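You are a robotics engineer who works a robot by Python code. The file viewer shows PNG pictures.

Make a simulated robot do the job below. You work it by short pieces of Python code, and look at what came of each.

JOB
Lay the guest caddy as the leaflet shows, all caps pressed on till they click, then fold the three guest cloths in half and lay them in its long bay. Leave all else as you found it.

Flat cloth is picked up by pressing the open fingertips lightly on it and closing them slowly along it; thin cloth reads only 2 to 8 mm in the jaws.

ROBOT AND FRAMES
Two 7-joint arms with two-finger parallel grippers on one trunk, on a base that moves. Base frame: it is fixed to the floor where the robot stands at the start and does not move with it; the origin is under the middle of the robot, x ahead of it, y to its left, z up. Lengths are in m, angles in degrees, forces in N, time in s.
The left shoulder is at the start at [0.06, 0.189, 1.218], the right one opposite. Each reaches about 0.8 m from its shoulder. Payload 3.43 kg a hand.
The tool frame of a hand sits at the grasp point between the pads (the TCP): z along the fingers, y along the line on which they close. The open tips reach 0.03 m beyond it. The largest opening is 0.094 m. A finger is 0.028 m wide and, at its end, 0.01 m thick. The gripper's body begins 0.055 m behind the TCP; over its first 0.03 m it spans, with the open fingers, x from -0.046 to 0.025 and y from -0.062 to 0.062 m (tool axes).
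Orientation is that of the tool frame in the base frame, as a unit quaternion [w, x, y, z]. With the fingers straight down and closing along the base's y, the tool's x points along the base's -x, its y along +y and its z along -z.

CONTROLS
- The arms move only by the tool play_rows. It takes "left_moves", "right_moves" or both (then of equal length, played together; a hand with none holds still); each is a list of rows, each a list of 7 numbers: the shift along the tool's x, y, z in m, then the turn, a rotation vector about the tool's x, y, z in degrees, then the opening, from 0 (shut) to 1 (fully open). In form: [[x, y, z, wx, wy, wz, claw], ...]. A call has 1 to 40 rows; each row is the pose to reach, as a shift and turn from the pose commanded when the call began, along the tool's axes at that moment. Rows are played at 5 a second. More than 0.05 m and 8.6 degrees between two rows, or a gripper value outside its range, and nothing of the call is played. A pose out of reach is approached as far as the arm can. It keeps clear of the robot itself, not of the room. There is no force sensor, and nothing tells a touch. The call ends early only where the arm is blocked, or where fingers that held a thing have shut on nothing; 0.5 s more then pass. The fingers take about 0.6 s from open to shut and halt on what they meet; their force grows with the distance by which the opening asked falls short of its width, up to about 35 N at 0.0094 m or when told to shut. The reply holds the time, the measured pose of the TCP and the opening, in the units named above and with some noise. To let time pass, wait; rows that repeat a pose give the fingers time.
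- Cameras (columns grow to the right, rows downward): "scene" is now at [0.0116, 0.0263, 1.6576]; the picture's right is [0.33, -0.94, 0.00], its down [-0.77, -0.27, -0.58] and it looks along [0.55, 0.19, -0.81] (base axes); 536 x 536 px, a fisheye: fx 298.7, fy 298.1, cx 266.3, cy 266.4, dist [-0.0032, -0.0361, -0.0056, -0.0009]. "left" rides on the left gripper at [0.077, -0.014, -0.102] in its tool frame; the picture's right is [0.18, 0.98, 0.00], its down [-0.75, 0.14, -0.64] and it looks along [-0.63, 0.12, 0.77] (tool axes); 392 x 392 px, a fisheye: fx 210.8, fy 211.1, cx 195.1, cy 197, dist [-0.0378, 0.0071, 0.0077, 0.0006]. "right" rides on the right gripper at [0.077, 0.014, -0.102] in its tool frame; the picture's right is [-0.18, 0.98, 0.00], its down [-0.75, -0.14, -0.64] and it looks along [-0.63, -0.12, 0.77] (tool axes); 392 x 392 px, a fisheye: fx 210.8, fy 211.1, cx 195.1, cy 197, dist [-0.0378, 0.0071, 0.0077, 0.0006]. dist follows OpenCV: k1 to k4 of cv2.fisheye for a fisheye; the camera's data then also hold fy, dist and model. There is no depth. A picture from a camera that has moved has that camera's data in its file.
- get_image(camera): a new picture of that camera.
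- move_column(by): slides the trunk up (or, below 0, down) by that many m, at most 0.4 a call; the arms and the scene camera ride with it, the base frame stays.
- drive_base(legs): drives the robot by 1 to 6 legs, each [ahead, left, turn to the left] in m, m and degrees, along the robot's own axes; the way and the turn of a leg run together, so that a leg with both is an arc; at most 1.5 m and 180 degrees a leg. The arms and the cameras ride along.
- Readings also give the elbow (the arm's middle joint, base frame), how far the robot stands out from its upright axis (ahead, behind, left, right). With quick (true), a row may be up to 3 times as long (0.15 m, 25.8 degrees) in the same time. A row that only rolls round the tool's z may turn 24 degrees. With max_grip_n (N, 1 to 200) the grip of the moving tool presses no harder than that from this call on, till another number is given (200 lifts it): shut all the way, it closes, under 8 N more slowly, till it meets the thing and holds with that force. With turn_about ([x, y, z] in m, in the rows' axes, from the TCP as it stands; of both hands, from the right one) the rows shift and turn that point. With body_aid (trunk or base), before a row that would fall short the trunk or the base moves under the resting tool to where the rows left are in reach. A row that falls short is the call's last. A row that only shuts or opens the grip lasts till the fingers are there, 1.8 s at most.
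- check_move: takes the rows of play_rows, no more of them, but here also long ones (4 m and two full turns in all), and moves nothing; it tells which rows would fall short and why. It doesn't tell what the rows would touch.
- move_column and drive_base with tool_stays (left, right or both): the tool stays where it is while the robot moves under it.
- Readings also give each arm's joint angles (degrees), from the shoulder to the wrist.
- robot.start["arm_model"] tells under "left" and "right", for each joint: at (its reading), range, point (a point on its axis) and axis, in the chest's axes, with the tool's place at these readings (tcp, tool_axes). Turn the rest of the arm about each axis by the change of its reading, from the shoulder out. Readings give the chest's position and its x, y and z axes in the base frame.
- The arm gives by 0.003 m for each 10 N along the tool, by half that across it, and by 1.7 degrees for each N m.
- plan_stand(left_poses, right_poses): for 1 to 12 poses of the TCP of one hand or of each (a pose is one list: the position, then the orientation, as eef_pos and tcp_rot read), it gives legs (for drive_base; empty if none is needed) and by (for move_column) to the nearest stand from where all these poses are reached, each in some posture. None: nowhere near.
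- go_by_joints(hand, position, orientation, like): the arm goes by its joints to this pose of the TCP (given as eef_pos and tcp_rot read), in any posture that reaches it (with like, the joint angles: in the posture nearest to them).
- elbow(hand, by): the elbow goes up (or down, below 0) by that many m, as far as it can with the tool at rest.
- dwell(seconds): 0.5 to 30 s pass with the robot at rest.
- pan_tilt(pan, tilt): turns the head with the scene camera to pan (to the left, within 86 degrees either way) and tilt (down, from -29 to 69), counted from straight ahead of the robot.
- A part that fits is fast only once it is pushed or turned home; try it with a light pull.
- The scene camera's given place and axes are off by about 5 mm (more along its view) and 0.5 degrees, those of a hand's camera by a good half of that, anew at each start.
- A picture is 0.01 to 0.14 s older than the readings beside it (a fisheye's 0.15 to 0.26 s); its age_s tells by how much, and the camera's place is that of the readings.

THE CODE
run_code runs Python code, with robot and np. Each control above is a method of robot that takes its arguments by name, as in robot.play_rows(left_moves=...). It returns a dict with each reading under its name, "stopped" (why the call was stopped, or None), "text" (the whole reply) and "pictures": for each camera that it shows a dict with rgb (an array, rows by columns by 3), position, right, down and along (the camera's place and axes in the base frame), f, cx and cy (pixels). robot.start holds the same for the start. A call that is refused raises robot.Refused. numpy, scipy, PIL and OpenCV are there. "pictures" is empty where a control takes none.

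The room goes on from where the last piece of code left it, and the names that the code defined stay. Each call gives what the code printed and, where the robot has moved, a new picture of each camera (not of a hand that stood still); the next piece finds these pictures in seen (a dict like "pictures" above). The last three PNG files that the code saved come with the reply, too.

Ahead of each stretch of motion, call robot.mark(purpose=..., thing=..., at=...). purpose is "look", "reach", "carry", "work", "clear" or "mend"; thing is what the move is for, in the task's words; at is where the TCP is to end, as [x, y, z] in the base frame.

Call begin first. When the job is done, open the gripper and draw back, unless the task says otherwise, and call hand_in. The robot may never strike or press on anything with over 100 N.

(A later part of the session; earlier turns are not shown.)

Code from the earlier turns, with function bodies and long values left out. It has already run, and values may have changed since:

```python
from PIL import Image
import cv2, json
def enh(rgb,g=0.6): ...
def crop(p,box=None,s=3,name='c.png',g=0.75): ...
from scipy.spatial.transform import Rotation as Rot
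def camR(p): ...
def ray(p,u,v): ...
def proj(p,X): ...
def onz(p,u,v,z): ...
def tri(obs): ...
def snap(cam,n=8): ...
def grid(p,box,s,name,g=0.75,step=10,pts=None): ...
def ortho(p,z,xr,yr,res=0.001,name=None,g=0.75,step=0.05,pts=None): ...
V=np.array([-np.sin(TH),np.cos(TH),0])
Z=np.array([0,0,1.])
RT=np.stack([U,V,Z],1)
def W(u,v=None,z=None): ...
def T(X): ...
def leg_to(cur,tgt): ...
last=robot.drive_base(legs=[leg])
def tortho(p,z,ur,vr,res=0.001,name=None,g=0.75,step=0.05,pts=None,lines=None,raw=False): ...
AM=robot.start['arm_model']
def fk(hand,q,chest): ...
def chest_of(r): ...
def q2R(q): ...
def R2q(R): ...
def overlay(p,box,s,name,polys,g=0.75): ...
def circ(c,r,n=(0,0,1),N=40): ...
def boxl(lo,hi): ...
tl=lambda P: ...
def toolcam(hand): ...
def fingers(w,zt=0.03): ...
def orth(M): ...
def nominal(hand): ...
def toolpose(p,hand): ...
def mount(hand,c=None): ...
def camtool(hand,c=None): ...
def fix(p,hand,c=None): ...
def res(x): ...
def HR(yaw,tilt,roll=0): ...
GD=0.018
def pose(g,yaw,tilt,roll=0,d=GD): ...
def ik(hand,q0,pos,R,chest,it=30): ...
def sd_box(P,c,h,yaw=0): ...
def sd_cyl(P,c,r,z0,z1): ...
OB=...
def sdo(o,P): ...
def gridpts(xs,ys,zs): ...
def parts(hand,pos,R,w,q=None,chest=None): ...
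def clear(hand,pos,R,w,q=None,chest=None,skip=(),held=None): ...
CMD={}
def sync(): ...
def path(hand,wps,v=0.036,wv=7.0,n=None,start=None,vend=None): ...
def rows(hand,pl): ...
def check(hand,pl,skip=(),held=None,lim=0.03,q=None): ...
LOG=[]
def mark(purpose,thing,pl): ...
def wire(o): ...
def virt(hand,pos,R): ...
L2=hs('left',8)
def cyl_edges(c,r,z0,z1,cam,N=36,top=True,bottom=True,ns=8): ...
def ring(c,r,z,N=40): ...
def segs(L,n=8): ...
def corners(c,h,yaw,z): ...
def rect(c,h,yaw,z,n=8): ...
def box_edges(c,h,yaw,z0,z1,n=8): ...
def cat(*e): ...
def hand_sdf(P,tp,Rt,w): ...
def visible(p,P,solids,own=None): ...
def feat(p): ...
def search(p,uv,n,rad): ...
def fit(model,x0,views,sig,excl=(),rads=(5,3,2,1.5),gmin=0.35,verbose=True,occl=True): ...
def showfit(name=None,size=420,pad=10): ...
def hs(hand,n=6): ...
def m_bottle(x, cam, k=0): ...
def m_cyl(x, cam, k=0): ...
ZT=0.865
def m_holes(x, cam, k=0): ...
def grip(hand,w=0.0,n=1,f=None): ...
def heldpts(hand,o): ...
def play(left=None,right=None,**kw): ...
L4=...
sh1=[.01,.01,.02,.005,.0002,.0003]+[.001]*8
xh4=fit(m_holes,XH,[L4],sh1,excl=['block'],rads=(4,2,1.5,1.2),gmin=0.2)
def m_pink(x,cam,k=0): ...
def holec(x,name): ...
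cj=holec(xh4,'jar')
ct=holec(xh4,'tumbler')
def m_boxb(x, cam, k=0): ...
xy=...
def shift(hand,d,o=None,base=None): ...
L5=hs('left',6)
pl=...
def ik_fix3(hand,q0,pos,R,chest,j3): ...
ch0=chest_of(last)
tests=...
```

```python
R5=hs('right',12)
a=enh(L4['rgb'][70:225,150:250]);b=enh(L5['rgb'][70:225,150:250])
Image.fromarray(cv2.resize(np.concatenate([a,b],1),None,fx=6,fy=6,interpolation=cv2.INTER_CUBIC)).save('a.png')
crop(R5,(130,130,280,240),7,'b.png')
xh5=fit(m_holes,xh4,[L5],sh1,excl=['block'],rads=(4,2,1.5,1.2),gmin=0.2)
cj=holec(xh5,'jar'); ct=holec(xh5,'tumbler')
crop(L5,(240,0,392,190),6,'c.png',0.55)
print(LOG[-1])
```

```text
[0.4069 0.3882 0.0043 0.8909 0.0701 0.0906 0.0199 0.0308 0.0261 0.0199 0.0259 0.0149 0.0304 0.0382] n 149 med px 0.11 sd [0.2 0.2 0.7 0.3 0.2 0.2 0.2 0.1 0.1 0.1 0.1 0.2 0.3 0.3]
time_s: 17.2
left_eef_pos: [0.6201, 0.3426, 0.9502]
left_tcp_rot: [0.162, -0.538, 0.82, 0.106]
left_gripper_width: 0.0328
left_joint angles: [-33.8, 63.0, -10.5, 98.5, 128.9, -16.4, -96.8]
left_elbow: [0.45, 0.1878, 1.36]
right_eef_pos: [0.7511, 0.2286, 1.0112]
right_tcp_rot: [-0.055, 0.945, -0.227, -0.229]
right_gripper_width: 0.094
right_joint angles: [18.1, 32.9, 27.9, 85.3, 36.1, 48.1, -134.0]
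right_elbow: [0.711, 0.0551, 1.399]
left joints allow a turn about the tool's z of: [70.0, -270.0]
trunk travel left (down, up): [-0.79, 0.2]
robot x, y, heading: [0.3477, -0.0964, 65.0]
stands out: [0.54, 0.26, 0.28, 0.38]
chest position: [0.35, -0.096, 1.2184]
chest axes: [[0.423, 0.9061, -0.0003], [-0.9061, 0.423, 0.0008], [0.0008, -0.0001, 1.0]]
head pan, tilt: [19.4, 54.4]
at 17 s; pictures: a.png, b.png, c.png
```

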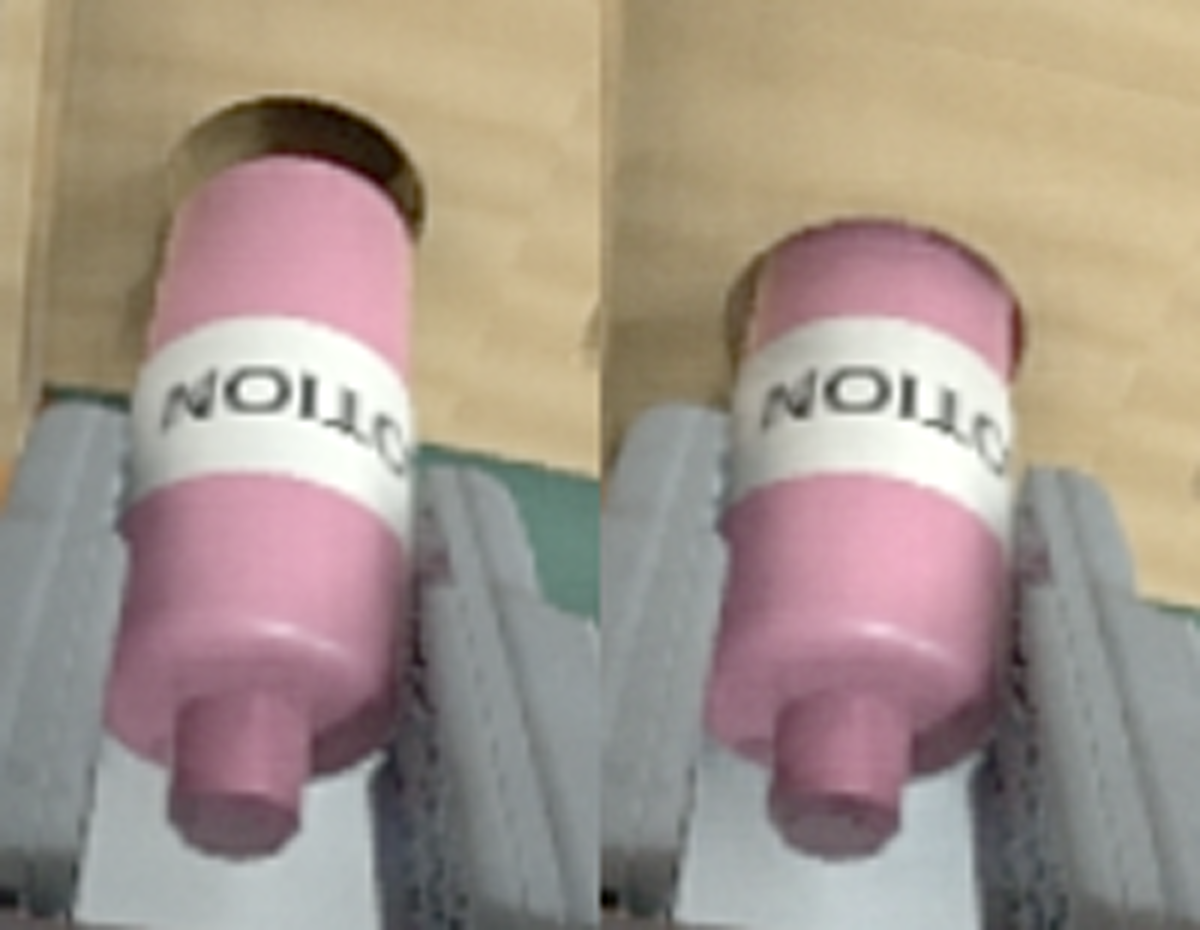

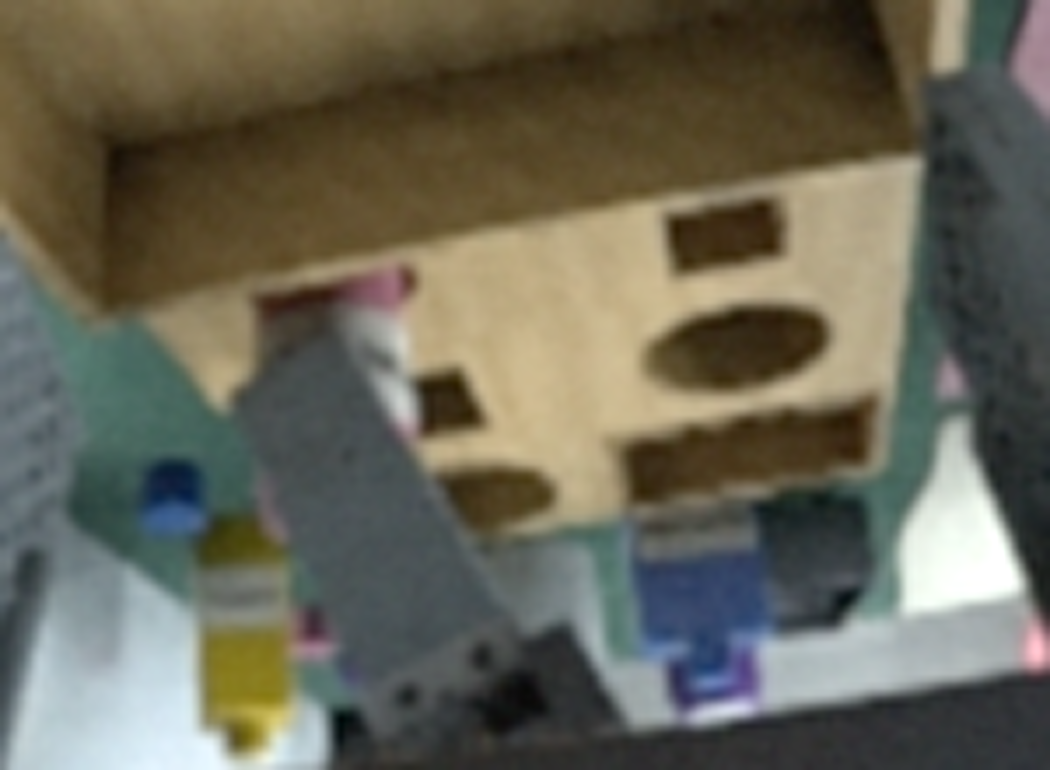

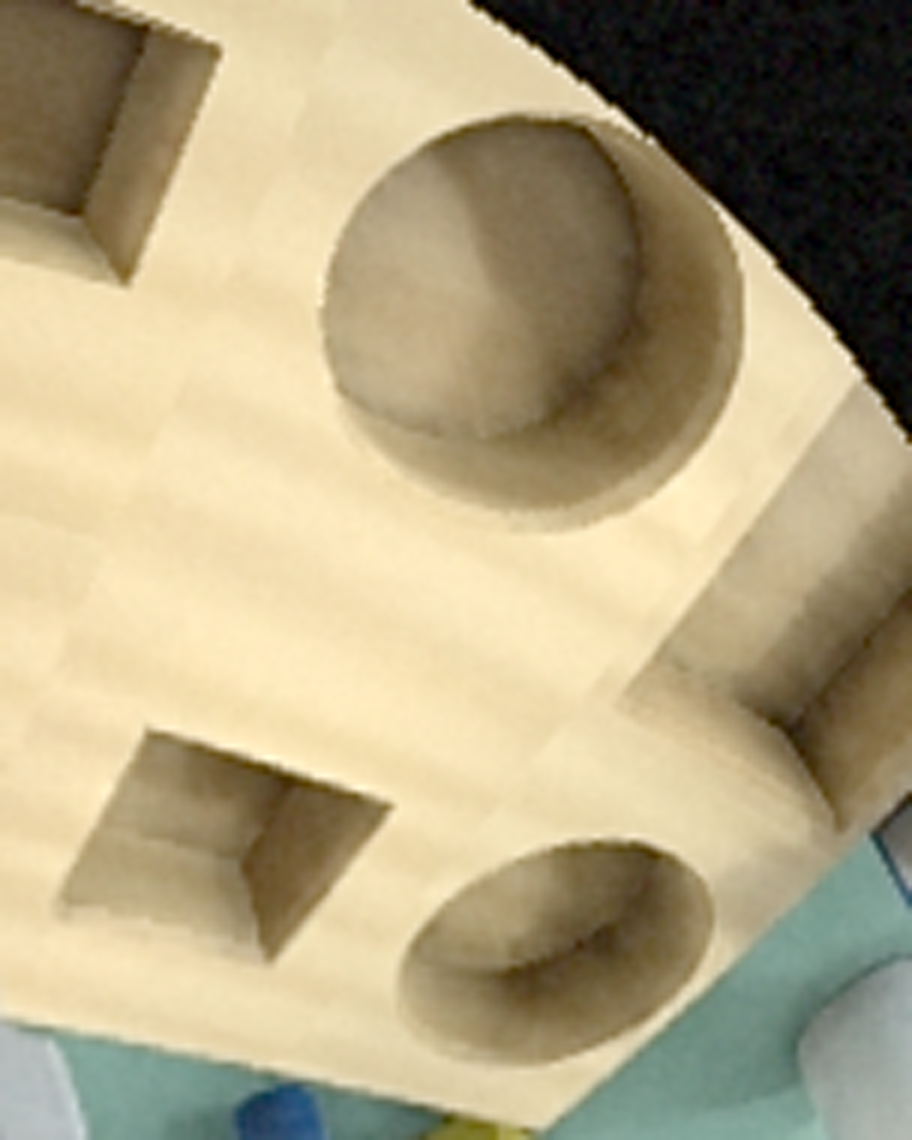

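```python
ZF=0.872
OB['pink'].update(c=[0.476,0.434],z=[ZF,ZF+0.091])
def sim_chest(hand,q,pos,R,ch,d,n=10):
    for i in range(1,n+1): q,e=ik(hand,q,pos,R,(ch[0]+d*i/n,ch[1]))
    return q,e
st=shift('left',(0,0,0.005),0.05)
for mid_t,end_t in((22,22),(22,26),(26,26),(18,22),(28,28)):
    pl=[st]+path('left',[(*pose((0.472,0.418,0.975),0,22),0.05),(*pose((0.43,0.405,0.99),-4,mid_t),0.05),(*pose((0.262,0.44,0.985),-22.4,end_t),0.052)],start=st)
    q=check('left',pl,lim=0.03)
    q,e=sim_chest('left',q,*pl[-1][:2],ch0,-0.05*V); q,e=sim_chest('left',q,*pl[-1][:2],(ch0[0]-0.05*V,ch0[1]),-0.08*Z); print('   after',np.round(q),e)
q=np.array(last['right_joint angles'])
q,e=sim_chest('right',q,*CMD['right'],ch0,-0.05*V); print(np.round(q),e); q,e=sim_chest('right',q,*CMD['right'],(ch0[0]-0.05*V,ch0[1]),-0.08*Z); print(np.round(q),e)
```

```text
left 10 rows; ik err 0.0001 q [ -1.  39.   8. 109.  69.   8. -88.] | finger-bayL 5@0, finger-pink 6@1, wrist-ledge 11@9, fore-ledge 19@9, finger-tumbler 21@9, finger-block 23@0, finger-bayB 26@0
   after [ -0.  44. -12. 106.  20.  23. -38.] 0.0001500173942032864
left 10 rows; ik err 0.0001 q [  0.  14.  55.  80.  55.  11. -73.] | finger-bayL 5@0, finger-pink 6@1, finger-tumbler 21@9, finger-block 23@0, wrist-ledge 24@9, finger-bayB 26@0
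   after [  0.  24.  25.  88.  28.  20. -45.] 0.00016377506923513616
left 10 rows; ik err 0.0002 q [  0.   1.  80.  59.  30.  18. -48.] | finger-bayL 5@0, finger-pink 6@1, finger-tumbler 21@9, finger-block 23@0, wrist-ledge 24@9, finger-bayB 26@0
   after [  0.   6.  64.  56.  18.  31. -35.] 9.576400978754065e-05
left 10 rows; ik err 0.0820 q [ -10.   28.   27.   99.  164.   -4. -162.] | finger-bayL 5@0, finger-pink 6@1, wrist-ledge 11@9, finger-tumbler 21@9, finger-block 23@0, finger-bayB 26@0
   after [ -10.   39.   -4.  109.  164.  -13. -162.] 0.09111443625365472
left 10 rows; ik err 0.0001 q [  1.  39.   8. 114. -55. -12.  35.] | finger-bayL 5@0, finger-pink 6@1, finger-tumbler 21@9, finger-block 23@0, finger-bayB 26@0
   after [   1.   44.  -14.  113. -138.  -15.  119.] 1.1303373252374514e-05
[  15.   42.   22.   74.   33.   53. -127.] 6.892716733421578e-05
[  15.   45.   -6.   96.   32.   55. -124.] 0.01428201070581716
at 17 s; pictures: none, as the robot has not moved
```

```python
def track(hand,q,pl,start,ch,lam=1e-4,sub=2,it=30):
    q=np.array(q,float); rg=np.array(AM[hand]['range']); prev=start; em=0; dm=0; qs=[]
    for p,R,o in pl:
        q0=q.copy()
        for s_ in range(1,sub+1):
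            pp=prev[0]+(p-prev[0])*s_/sub; RR=Rot.from_rotvec(Rot.from_matrix(R@prev[1].T).as_rotvec()*s_/sub).as_matrix()@prev[1]
            for i in range(it):
                pts,axs,tcp,Rt=fk(hand,q,ch); e=np.r_[pp-tcp,0.3*Rot.from_matrix(RR@Rt.T).as_rotvec()]
                if np.linalg.norm(e)<3e-4: break
                J=np.concatenate([np.cross(axs,tcp-pts),0.3*axs],1).T
                dq=np.degrees(J.T@np.linalg.solve(J@J.T+lam*np.eye(6),e)); q=np.clip(q+dq*min(1,15/np.abs(dq).max()),rg[:,0],rg[:,1])
        em=max(em,np.linalg.norm(e)); dm=max(dm,np.abs(q-q0).max()); prev=(p,R); qs.append(q.copy())
    return q,em,dm,qs
qn=np.array(last['left_joint angles'])
up=(*pose((0.472,0.415,0.982),0,22),0.05)
qa,_,_,_=track('left',qn,[st,up],CMD['left'],ch0); print(qa.round())
for j3 in (20,40,60):
  for tl_ in (25,28):
    pb=pose((0.258,0.44,0.985),-22.4,tl_); qb,e=ik_fix3('left',[0,20,j3,80,50,15,-60],*pb,ch0,j3)
    mids=[]
    for t in (0.25,0.5,0.75):
        _,_,tp,Rt=fk('left',qa+(qb-qa)*t,ch0); Rt=orth(Rt); g=T(tp+Rt[:,2]*GD)
        mids.append((W(0.472+(0.258-0.472)*t,0.40+0.01*t,0.992)-Rt[:,2]*GD,Rt,0.05))
    pl=[st]+path('left',[up]+mids+[(*pb,0.052)],start=st)
    print(j3,tl_,qb.round(),[ (np.round(r[0][[2,4,5]]).tolist(),round(r[2])) for r in [track('left',qn,pl,CMD['left'],ch0,lam,sub,it) for lam,sub,it in((1e-4,2,30),(1e-3,2,10),(3e-3,4,5),(3e-4,6,2))]])
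for mid_t,end_t in((22,26),(24,26),(26,26),(24,24)):
    pl=[st]+path('left',[up,(*pose((0.43,0.405,0.99),-4,mid_t),0.05),(*pose((0.258,0.44,0.985),-22.4,end_t),0.052)],start=st)
    print(mid_t,end_t,[ (np.round(r[0][[2,4,5]]).tolist(),round(r[2])) for r in [track('left',qn,pl,CMD['left'],ch0,lam,sub,it) for lam,sub,it in((1e-4,2,30),(1e-3,2,10),(3e-3,4,5),(3e-4,6,2))]])
q=np.array(last['right_joint angles'])
q,e=sim_chest('right',q,*CMD['right'],ch0,-0.045*V); print(np.round(q),e); q,e=sim_chest('right',q,*CMD['right'],(ch0[0]-0.045*V,ch0[1]),-0.045*Z); print(np.round(q),e)
```

```text
[ -35.   55.  -11.  106.  135.  -18. -102.]
20 25 [   1.   32.   20.  104.   92.    9. -112.] [([72.0, 33.0, 17.0], 28), ([62.0, 40.0, 14.0], 27), ([58.0, 44.0, 13.0], 24), ([64.0, 39.0, 15.0], 27)]
20 28 [   1.   32.   20.  107.  117.   12. -138.] [([69.0, 51.0, 13.0], 29), ([63.0, 60.0, 12.0], 25), ([59.0, 66.0, 11.0], 25), ([65.0, 57.0, 12.0], 26)]
40 25 [  1.  22.  40.  91.  66.  10. -86.] [([-3.0, -72.0, -9.0], 40), ([-1.0, -73.0, -9.0], 39), ([1.0, -70.0, -10.0], 36), ([-2.0, -72.0, -9.0], 39)]
40 28 [   1.   22.   40.   93.   96.   10. -116.] [([89.0, 32.0, 20.0], 37), ([81.0, 38.0, 17.0], 31), ([77.0, 42.0, 15.0], 28), ([83.0, 37.0, 17.0], 30)]
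60 25 [  1.  11.  60.  75.  42.  14. -61.] [([-3.0, -72.0, -9.0], 51), ([-2.0, -72.0, -9.0], 50), ([0.0, -69.0, -10.0], 46), ([-2.0, -72.0, -9.0], 50)]
60 28 [  1.  11.  60.  78.  64.  11. -83.] [([8.0, -56.0, -13.0], 46), ([10.0, -57.0, -12.0], 45), ([12.0, -57.0, -12.0], 39), ([10.0, -56.0, -12.0], 45)]
22 26 [([53.0, 57.0, 11.0], 30), ([47.0, 66.0, 10.0], 24), ([42.0, 74.0, 10.0], 27), ([49.0, 63.0, 11.0], 27)]
24 26 [([67.0, 42.0, 14.0], 28), ([59.0, 50.0, 12.0], 26), ([54.0, 56.0, 11.0], 26), ([61.0, 48.0, 13.0], 26)]
26 26 [([79.0, 31.0, 18.0], 34), ([71.0, 38.0, 16.0], 32), ([66.0, 42.0, 14.0], 27), ([73.0, 36.0, 16.0], 31)]
24 24 [([50.0, 46.0, 12.0], 25), ([43.0, 54.0, 11.0], 23), ([38.0, 60.0, 10.0], 21), ([45.0, 51.0, 11.0], 23)]
[  16.   41.   23.   75.   33.   53. -127.] 5.627161772617619e-05
[  16.   47.   -0.   90.   32.   55. -126.] 0.00015280382764790046
at 17 s; pictures: none, as the robot has not moved
```

```python
st=shift('left',(0,0,0.004),0.046)
mark('clear','pink bottle',st[0]); play([st])
pl=path('left',[(*pose((0.473,0.417,0.98),0,22),0.046),(*pose((0.43,0.405,0.992),-4,24),0.05),(*pose((0.258,0.435,0.987),-22.4,26),0.054)])
check('left',pl)
print(robot.check_move(left_moves=rows('left',pl))['text'])
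mark('reach','yellow bottle',pl); play(pl)
L6=hs('left',8); R6=hs('right',12)
xy=fit(m_boxb,xy,[L4,L6],[.01,.01,.1,.003,.003,.002,.01,.002,.01],excl=['yellow']); showfit('a.png',600);
xb=fit(m_pink,[0.476,0.434,0.872],[L6,R6],[.01,.01,.01],excl=['pink'],rads=(3,2,1.5,1.2),gmin=0.2); showfit('b.png',500);
```

```text
left t 17.9 G [0.4759 0.4356 0.9313] err mm [0.8 0.  0.7] deg [0.2 0.1 0.1] w 0.0457 q [-33.9, 62.8, -10.4, 98.7, 128.3, -16.3, -96.2]
left 9 rows; ik err 0.0001 q [  1.   3.  72.  69.  39.  15. -58.] | finger-pink 5@0, finger-bayL 19@0, finger-tumbler 21@8, wrist-ledge 28@8, finger-blue 30@8
every row is in reach
left t 21.2 G [0.2593 0.4345 0.9881] err mm [ 1.3 -0.4  1.1] deg [-0.1  0.3  0. ] w 0.0536 q [0.4, 8.4, 60.9, 77.9, 47.4, 12.2, -66.2]
[ 0.2742  0.5285 -0.2275  0.0163  0.016   0.8643  0.9365  0.0086  0.9495] n 167 med px 0.26 sd [0.1 0.2 5.  0.1 0.2 0.4 0.2 0.2 0.2]
[0.4757 0.4361 0.8721] n 100 med px 0.33 sd [0.3 0.1 0.2]
at 21 s; pictures: scene, left, a.png, b.png
```

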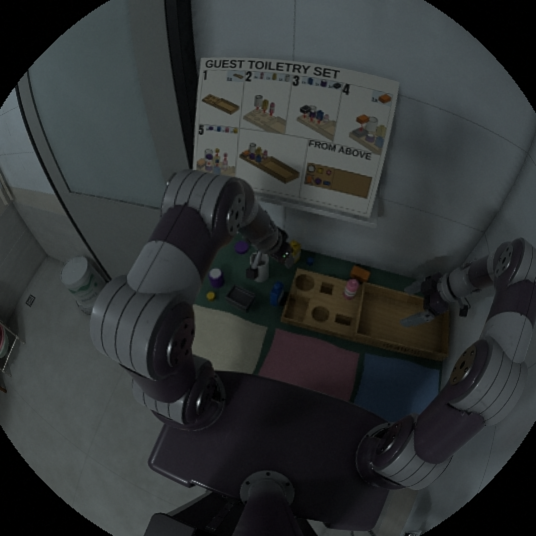

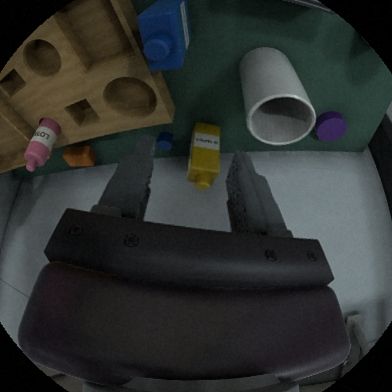

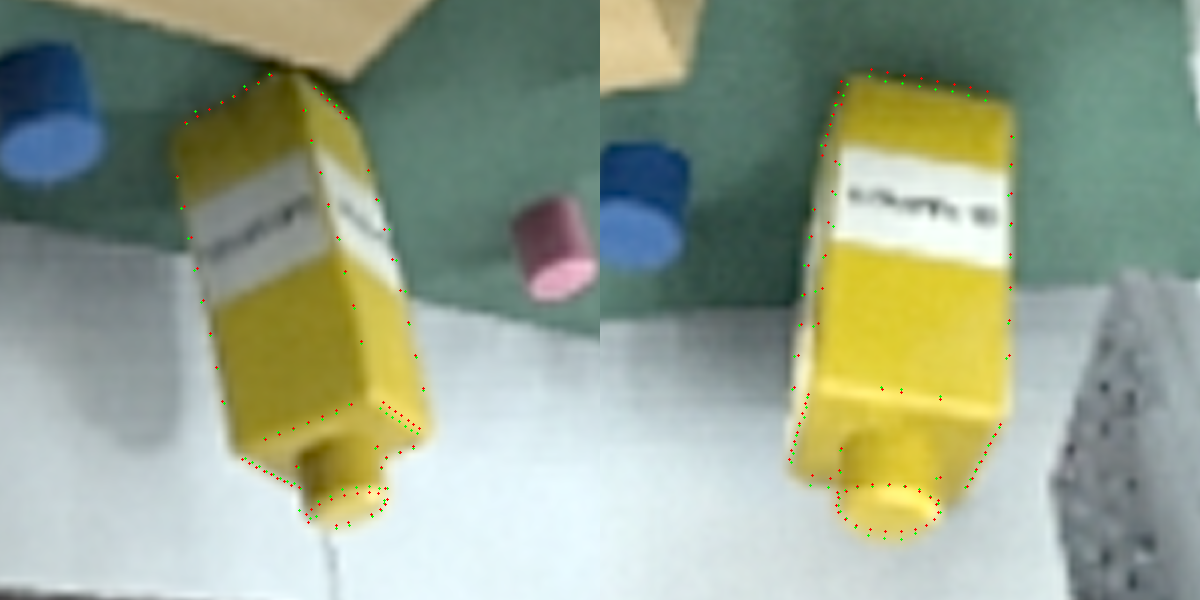

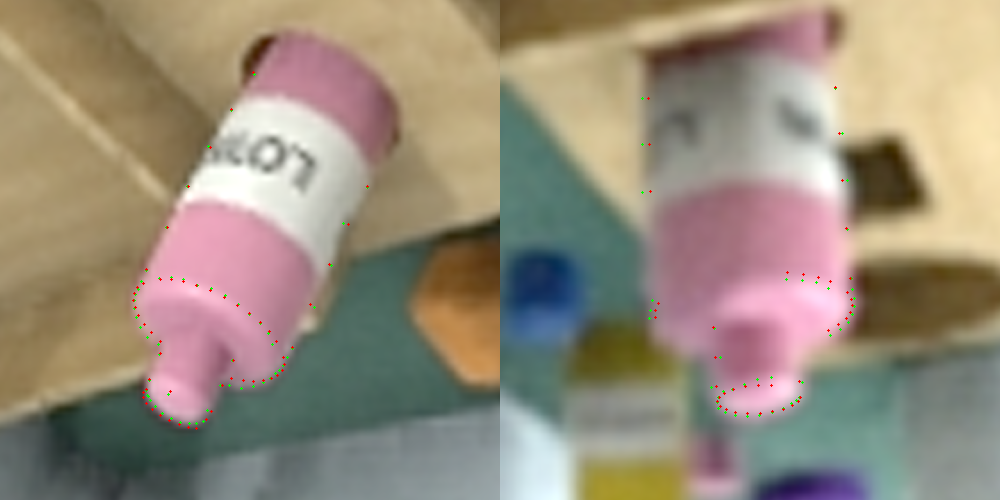

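```python
def m_yel(x,cam,k=0): return m_boxb(np.array([x[0],x[1],x[2],0.0163,0.0163,x[3],x[3]+0.0715,0.0085,x[3]+0.085]),cam)
xy6=fit(m_yel,[0.274,0.529,-0.225,0.865],[L6],[.01,.01,.1,.002],excl=['yellow'])
OB['yellow'].update(c=list(xy6[:2]),yaw=xy6[2]*100)
def check(hand,pl,skip=(),held=None,lim=0.03,q=None,ch=None):
    ch=ch or chest_of(last); q=np.array(last[hand+'_joint angles']) if q is None else q; best={}; em=0; dm=0
    for i,(p,R,o) in enumerate(pl):
        q0=q; q,e=ik(hand,q,p,R,ch); em=max(em,e); dm=max(dm,np.abs(q-q0).max())
        for k,d in clear(hand,p,R,max(o,GW.get(hand,0)),q,ch,skip,held).items():
            if k not in best or d<best[k][0]: best[k]=(d,i)
    print(hand,len(pl),'rows; ik err %.4f dq %.0f'%(em,dm),'q',np.round(q),'|',', '.join('%s-%s %.0f@%d'%(k[0],k[1],d*1000,i) for k,(d,i) in sorted(best.items(),key=lambda a:a[1][0]) if d<lim))
    return q
GW={}
cy=xy6[:2]; fy_=np.array([np.sin(np.radians(22.6)),np.cos(np.radians(22.6))])
for dv,dz in((0,0),(-0.045,-0.045)):
  ch=(ch0[0]+V*dv+Z*dz,ch0[1]); q,e=sim_chest('left',np.array(last['left_joint angles']),*CMD['left'],ch0,V*dv+Z*dz); print(dv,dz,q.round())
  for tilt in(30,33):
    pl=path('left',[(*pose((*(cy-fy_*0.055),0.955),-22.6,tilt),0.054),(*pose((*(cy-fy_*0.022),0.93),-22.6,tilt),0.054),(*pose((*cy,0.918),-22.6,tilt),0.054)],v=0.028)
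    check('left',pl,q=q,ch=ch)
```

```text
[ 0.2751  0.5319 -0.2397  0.863 ] n 87 med px 0.27 sd [0.2 0.7 6.2 0.5]
0 0 [  1.   9.  62.  76.  48.  13. -67.]
left 6 rows; ik err 0.0000 dq 8 q [ -1.  38.  53.  52.  50.  13. -67.] | fore-ledge 3@5, finger-yellow 10@5, finger-tumbler 14@0, wrist-ledge 17@2, cam-blue 19@5, finger-wall 20@5, body-wall 24@5, fore-leaflet 25@5, finger-block 25@3, cam-tumbler 25@5, finger-bcap 29@5
left 6 rows; ik err 0.0000 dq 11 q [ -0.  34.  63.  44.  58.  13. -76.] | finger-yellow 10@5, cam-blue 13@5, finger-tumbler 14@0, fore-ledge 15@5, finger-wall 20@5, cam-tumbler 21@5, finger-block 25@3, wrist-ledge 25@1, body-wall 28@5, finger-bcap 29@5
-0.045 -0.045 [  1.  19.  42.  80.  32.  18. -50.]
left 6 rows; ik err 0.0000 dq 7 q [ -0.  46.  33.  56.  33.  19. -50.] | finger-yellow 10@5, fore-ledge 11@5, finger-tumbler 14@0, wrist-ledge 17@2, cam-blue 19@5, finger-wall 20@5, body-wall 24@5, finger-block 25@3, cam-tumbler 25@5, finger-bcap 29@5
left 6 rows; ik err 0.0000 dq 9 q [  0.  43.  39.  54.  43.  17. -60.] | finger-yellow 10@5, cam-blue 13@5, finger-tumbler 14@0, finger-wall 20@5, cam-tumbler 21@5, fore-ledge 21@5, finger-block 25@3, wrist-ledge 25@1, body-wall 28@5, finger-bcap 29@5
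at 21 s; pictures: none, as the robot has not moved
```

```python
cy=np.array([0.2745,0.530]); tilt=33
pl=path('left',[(*pose((*(cy-fy_*0.058),0.955),-23,tilt),0.054),(*pose((*(cy-fy_*0.024),0.93),-23,tilt),0.054),(*pose((cy[0]-0.001,cy[1],0.917),-23,tilt),0.054)],v=0.024)
check('left',pl)
mark('reach','yellow bottle',pl); play(pl)
L7=hs('left',8)
xy7=fit(m_boxb,xy,[L6,L7],[.01,.01,.1,.003,.003,.002,.01,.002,.01],excl=['yellow']); showfit('a.png',600);
```

```text
left 7 rows; ik err 0.0000 dq 10 q [  0.  33.  65.  44.  59.  14. -77.] | finger-yellow 10@6, finger-tumbler 12@1, cam-blue 13@6, fore-ledge 17@6, cam-tumbler 19@6, finger-block 21@4, finger-wall 21@6, wrist-ledge 28@0, finger-bcap 29@6, body-tumbler 29@4, body-wall 30@6
left t 23.8 G [0.2739 0.5302 0.918 ] err mm [0.4 0.2 1. ] deg [-0.   0.1 -0. ] w 0.0536 q [0.0, 32.4, 65.2, 43.8, 57.7, 13.7, -75.5]
[ 0.2753  0.5356 -0.2462  0.0173  0.0163  0.859   0.9346  0.0094  0.9462] n 150 med px 0.35 sd [0.2 0.7 3.5 0.1 0.4 0.7 0.3 0.2 0.4]
at 24 s; pictures: scene, left, a.png
```

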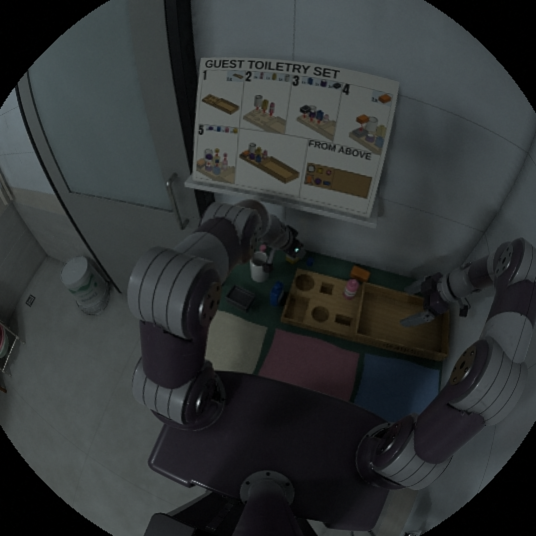

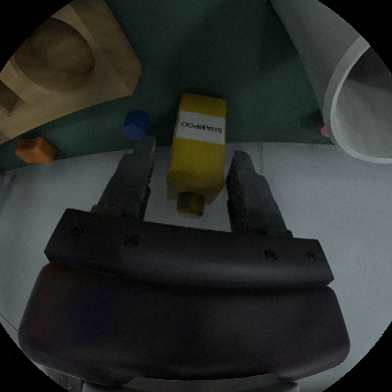

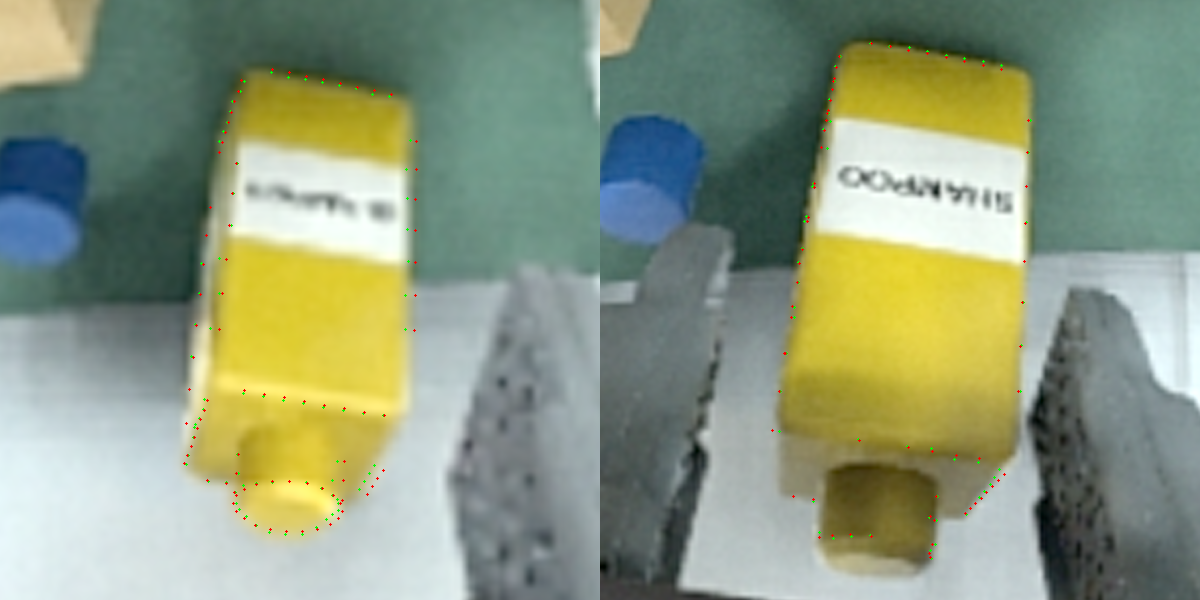

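```python
mark('reach','yellow bottle',CMD['left'][0]); grip('left',0,1,f=22); GW['left']=last['left_gripper_width']
L8=hs('left',8)
hw=(GW['left']+0.0011)/2
def m_yel2(x,cam,k=0): return m_boxb(np.array([x[0],x[1],x[2],hw,hw,x[3],x[4],x[5],x[6]]),cam)
xy8=fit(m_yel2,[0.2745,0.532,-0.23,0.863,0.936,0.009,0.949],[L8],[.01,.01,.03,.005,.005,.002,.005],excl=['yellow'],gmin=0.25); showfit('a.png',600)
OB['yellow'].update(c=list(xy8[:2]),yaw=-23)
held=heldpts('left',OB['yellow'])
def robust(hand,pl):
    qn=np.array(last[hand+'_joint angles']); print('  robust',[(np.round(r[0][[2,4,5]]).tolist(),round(r[1],4),round(r[2])) for r in [track(hand,qn,pl,CMD[hand],chest_of(last),lam,sub,it) for lam,sub,it in((1e-4,2,30),(1e-3,2,10),(3e-3,4,5))]])
pl=path('left',[(*pose((0.268,0.515,0.938),-23,33),0),(*pose((0.275,0.485,0.958),-21,33),0),(*pose((0.35,0.45,0.965),-10,33),0),(*pose((0.4055,0.433,0.955),0,33),0)],v=0.028)
check('left',pl,skip=['yellow'],held=held); robust('left',pl)
```

```text
left t 25.1 G [0.2734 0.5306 0.9181] err mm [-0.   0.6  1.1] deg [-0.1  0.2  0. ] w 0.0373 q [0.1, 32.6, 64.8, 44.0, 57.4, 13.6, -75.2]
[ 0.2797  0.5491 -0.2515  0.848   0.9297  0.0098  0.9434] n 68 med px 0.33 sd [0.3 0.7 3.6 0.8 0.3 0.2 0.3]
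left 9 rows; ik err 0.0001 dq 9 q [-29.  21.  57.  74.  85. -16. -59.] | held-block 11@8, held-table 12@0, fore-ledge 15@0, finger-pink 17@8, held-wall 20@0, wrist-ledge 20@1, cam-blue 24@0, cam-tumbler 30@0, held-bcap 30@0
  robust [([58.0, 86.0, -16.0], np.float64(0.0001), 9), ([58.0, 86.0, -16.0], np.float64(0.0001), 9), ([59.0, 87.0, -16.0], np.float64(0.0003), 8)]
at 25 s; pictures: scene, left, a.png
```

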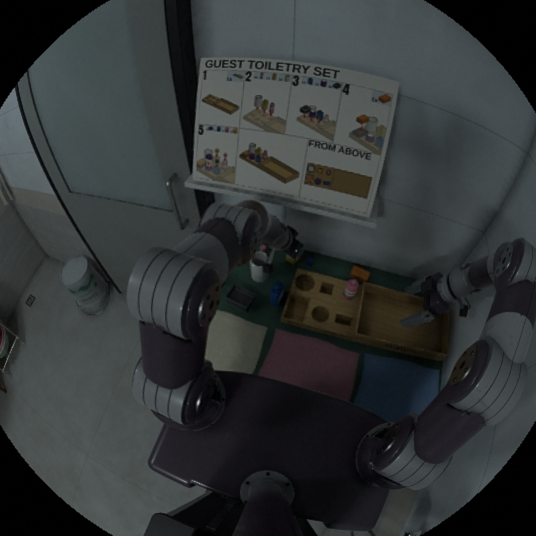

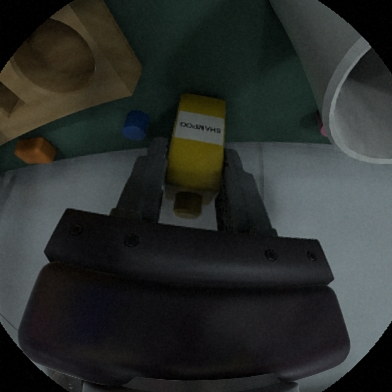

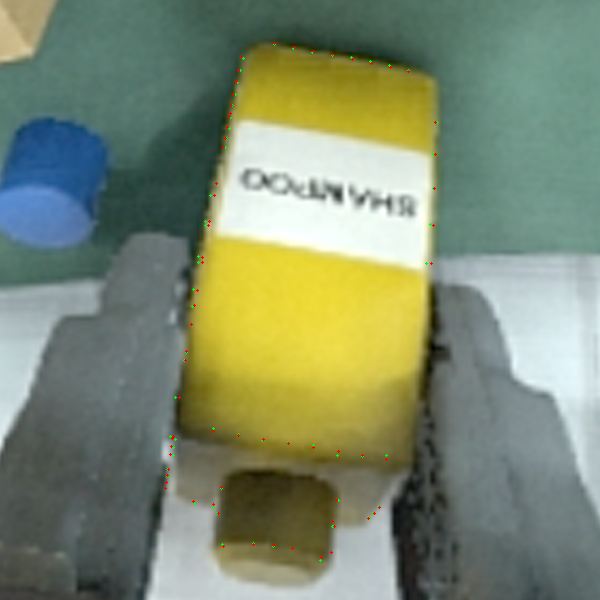

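```python
L8b=hs('left',10)
a=np.concatenate([enh(p['rgb'][85:230,135:260]) for p in (L7,L8b)],1)
Image.fromarray(cv2.resize(a,None,fx=5.5,fy=5.5,interpolation=cv2.INTER_CUBIC)).save('a.png')
def tilted(model,ax,ay,pivot):
    Rr=Rot.from_rotvec([ax,ay,0]).as_matrix(); pv=np.array(pivot)
    def f(x,cam,k=0):
        P,D,own=model(x,(cam-pv)@Rr+pv,k); return (P-pv)@Rr.T+pv,D@Rr.T,own
    return f
def m_yel3(x,cam,k=0):
    return tilted(lambda y,c,k:m_boxb(np.array([y[0],y[1],y[2],0.017,0.017,y[3],y[3]+y[6],0.009,y[3]+y[7]]),c),x[4],x[5],[x[0],x[1],x[3]+0.05])(x,cam)
ims=[]
for p in (L7,L8b):
    z=fit(m_yel3,[0.2745,0.533,-0.23,0.862,0,0,0.073,0.086],[p],[.01,.01,.1,.005,.03,.05,.002,.002],excl=['yellow'],gmin=0.25,rads=(4,3,2,1.5)); ims.append(showfit(size=600))
Image.fromarray(np.concatenate(ims,1)).save('b.png'); print(LOG[-1][:200])
```

```text
[ 0.2746  0.5362 -0.2176  0.8605 -0.049   0.0053  0.0725  0.0856] n 59 med px 0.26 sd [ 0.2  0.5  4.9  0.7 10.5  4.8  0.7  0.7]
[ 0.2749  0.5341 -0.2409  0.8615  0.0058  0.0043  0.0736  0.0856] n 63 med px 0.24 sd [0.2 0.5 5.5 0.6 7.5 4.4 0.6 0.6]
time_s: 25.1
left_eef_pos: [0.4684, 0.5106, 0.9344]
left_tcp_rot: [0.263, -0.354, 0.891, 0.106]
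left_gripper_width: 0.0373
left_joint angles: [0.1, 32.6, 64.8, 44.0, 57.4, 13.6, -75.2]
left_elbow: [0.
at 25 s; pictures: a.png, b.png
```

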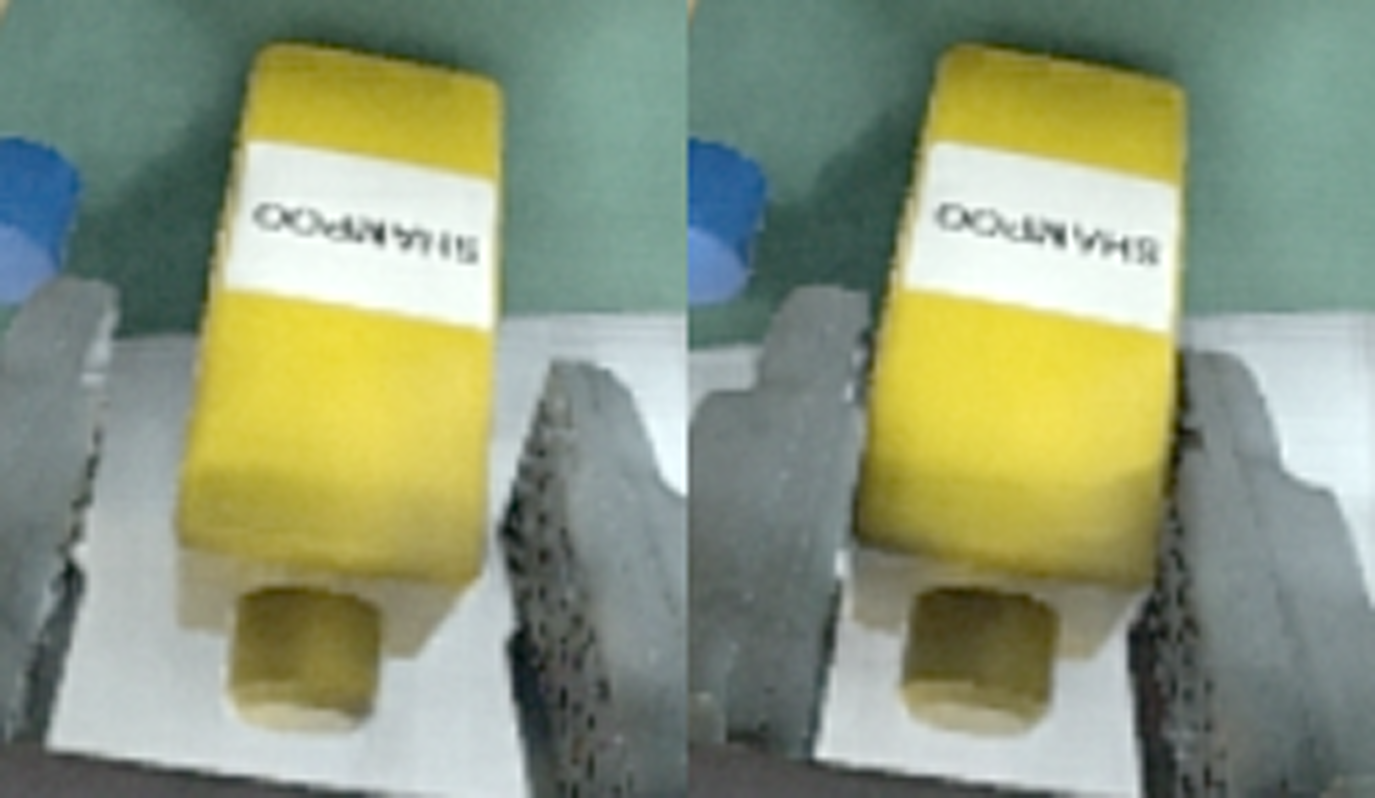

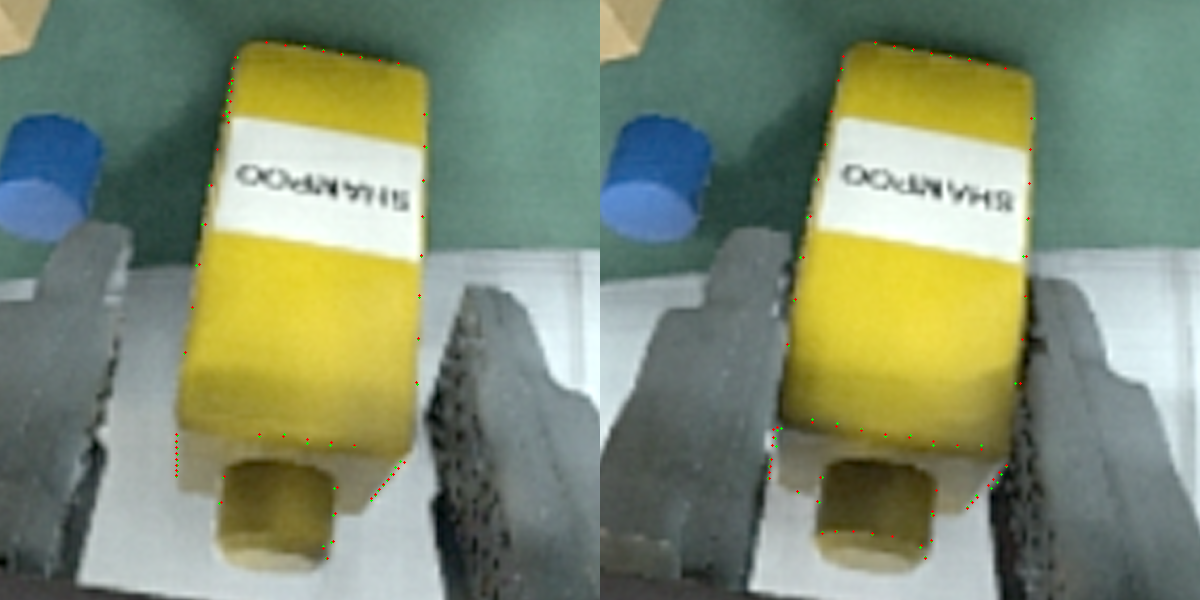

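```python
grip('left',0,2,f=25)
L9=hs('left',8)
a=np.concatenate([enh(p['rgb'][85:230,135:260]) for p in (L8b,L9)],1)
Image.fromarray(cv2.resize(a,None,fx=5.5,fy=5.5,interpolation=cv2.INTER_CUBIC)).save('a.png')
```

```text
left t 25.6 G [0.2733 0.5305 0.9181] err mm [-0.1  0.5  1.1] deg [-0.1  0.2  0. ] w 0.0373 q [0.1, 32.5, 64.9, 44.0, 57.5, 13.6, -75.3]
at 26 s; pictures: scene, a.png
```

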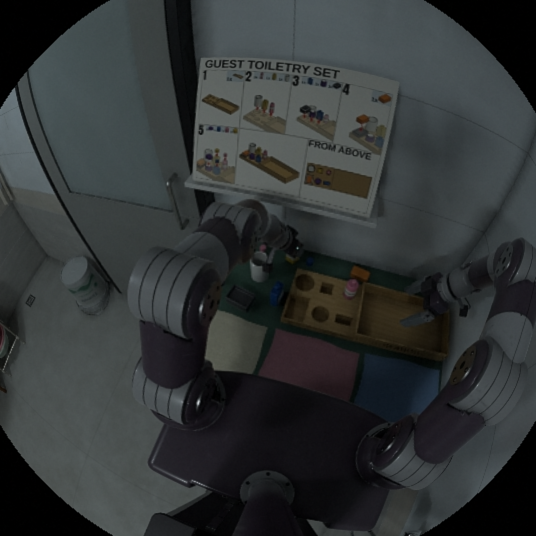

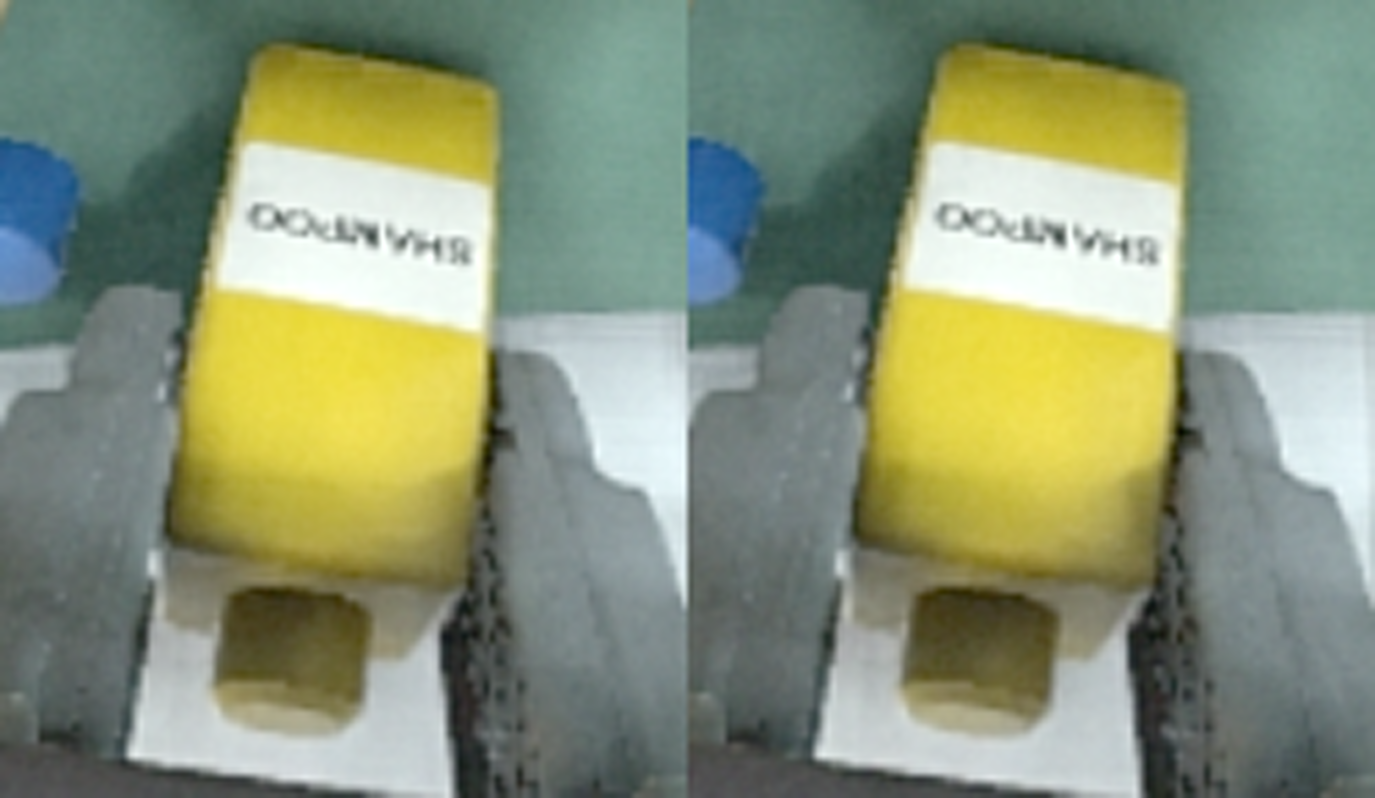

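```python
OB['yellow'].update(c=[0.2749,0.534],yaw=-24,z=[0.862,0.948]); held=heldpts('left',OB['yellow'])
pl=path('left',[(*pose((0.268,0.515,0.938),-23,33),0),(*pose((0.275,0.485,0.96),-21,33),0),(*pose((0.35,0.448,0.967),-10,33),0),(*pose((0.406,0.4315,0.958),1,33),0)],v=0.026)
check('left',pl,skip=['yellow'],held=held)
mark('carry','yellow bottle',pl); play(pl)
L10=hs('left',10); R10=hs('right',14); R10['hands'].append(L10['hands'][0])
OB['yellow'].update(c=[0.406,0.435],yaw=0,z=[0.902,0.988])
XH=xh4.copy(); sh2=[.01,.01,.02,.005,.0002,.0002]+[.0004]*8
xh=fit(m_holes,XH,[L10],sh2,excl=['block'],rads=(4,2,1.5,1.2),gmin=0.2); a=showfit(size=600)
z=fit(m_yel3,[0.406,0.435,0,0.902,0,0,0.0736,0.0856],[L10],[.01,.01,.1,.005,.03,.05,.001,.001],excl=['yellow'],gmin=0.25,rads=(4,3,2,1.5)); b=showfit(size=600)
Image.fromarray(np.concatenate([a,b],1)).save('a.png'); print(holec(xh,'yellow'))
overlay(R10,(130,130,280,240),7,'b.png',[(w,(255,0,0)) for w in wire(OB['yellow'])]);
```

```text
left 10 rows; ik err 0.0001 dq 8 q [-29.  21.  56.  75.  86. -17. -59.] | held-table 8@0, held-block 11@9, fore-ledge 16@0, finger-pink 17@9, wrist-ledge 21@1, cam-blue 22@0, cam-tumbler 28@0
left t 28.1 G [0.4065 0.4315 0.9581] err mm [ 0.5 -0.   0.1] deg [ 0.   0.1 -0.1] w 0.0371 q [-29.1, 20.9, 55.7, 75.2, 86.9, -16.6, -59.7]
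[0.4068 0.3889 0.0066 0.8911 0.0701 0.0907 0.0196 0.03   0.0245 0.0192 0.0261 0.0154 0.0296 0.0396] n 106 med px 0.25 sd [0.1 0.3 0.8 0.3 0.2 0.2 0.2 0.2 0.1 0.2 0.3 0.2 0.1 0.3]
[ 0.4066  0.4355 -0.0134  0.9012  0.0142  0.0025  0.074   0.0861] n 69 med px 0.28 sd [0.1 0.5 4.1 0.5 6.7 2.6 0.5 0.5]
[0.4063 0.4343]
at 28 s; pictures: scene, left, a.png, b.png
```

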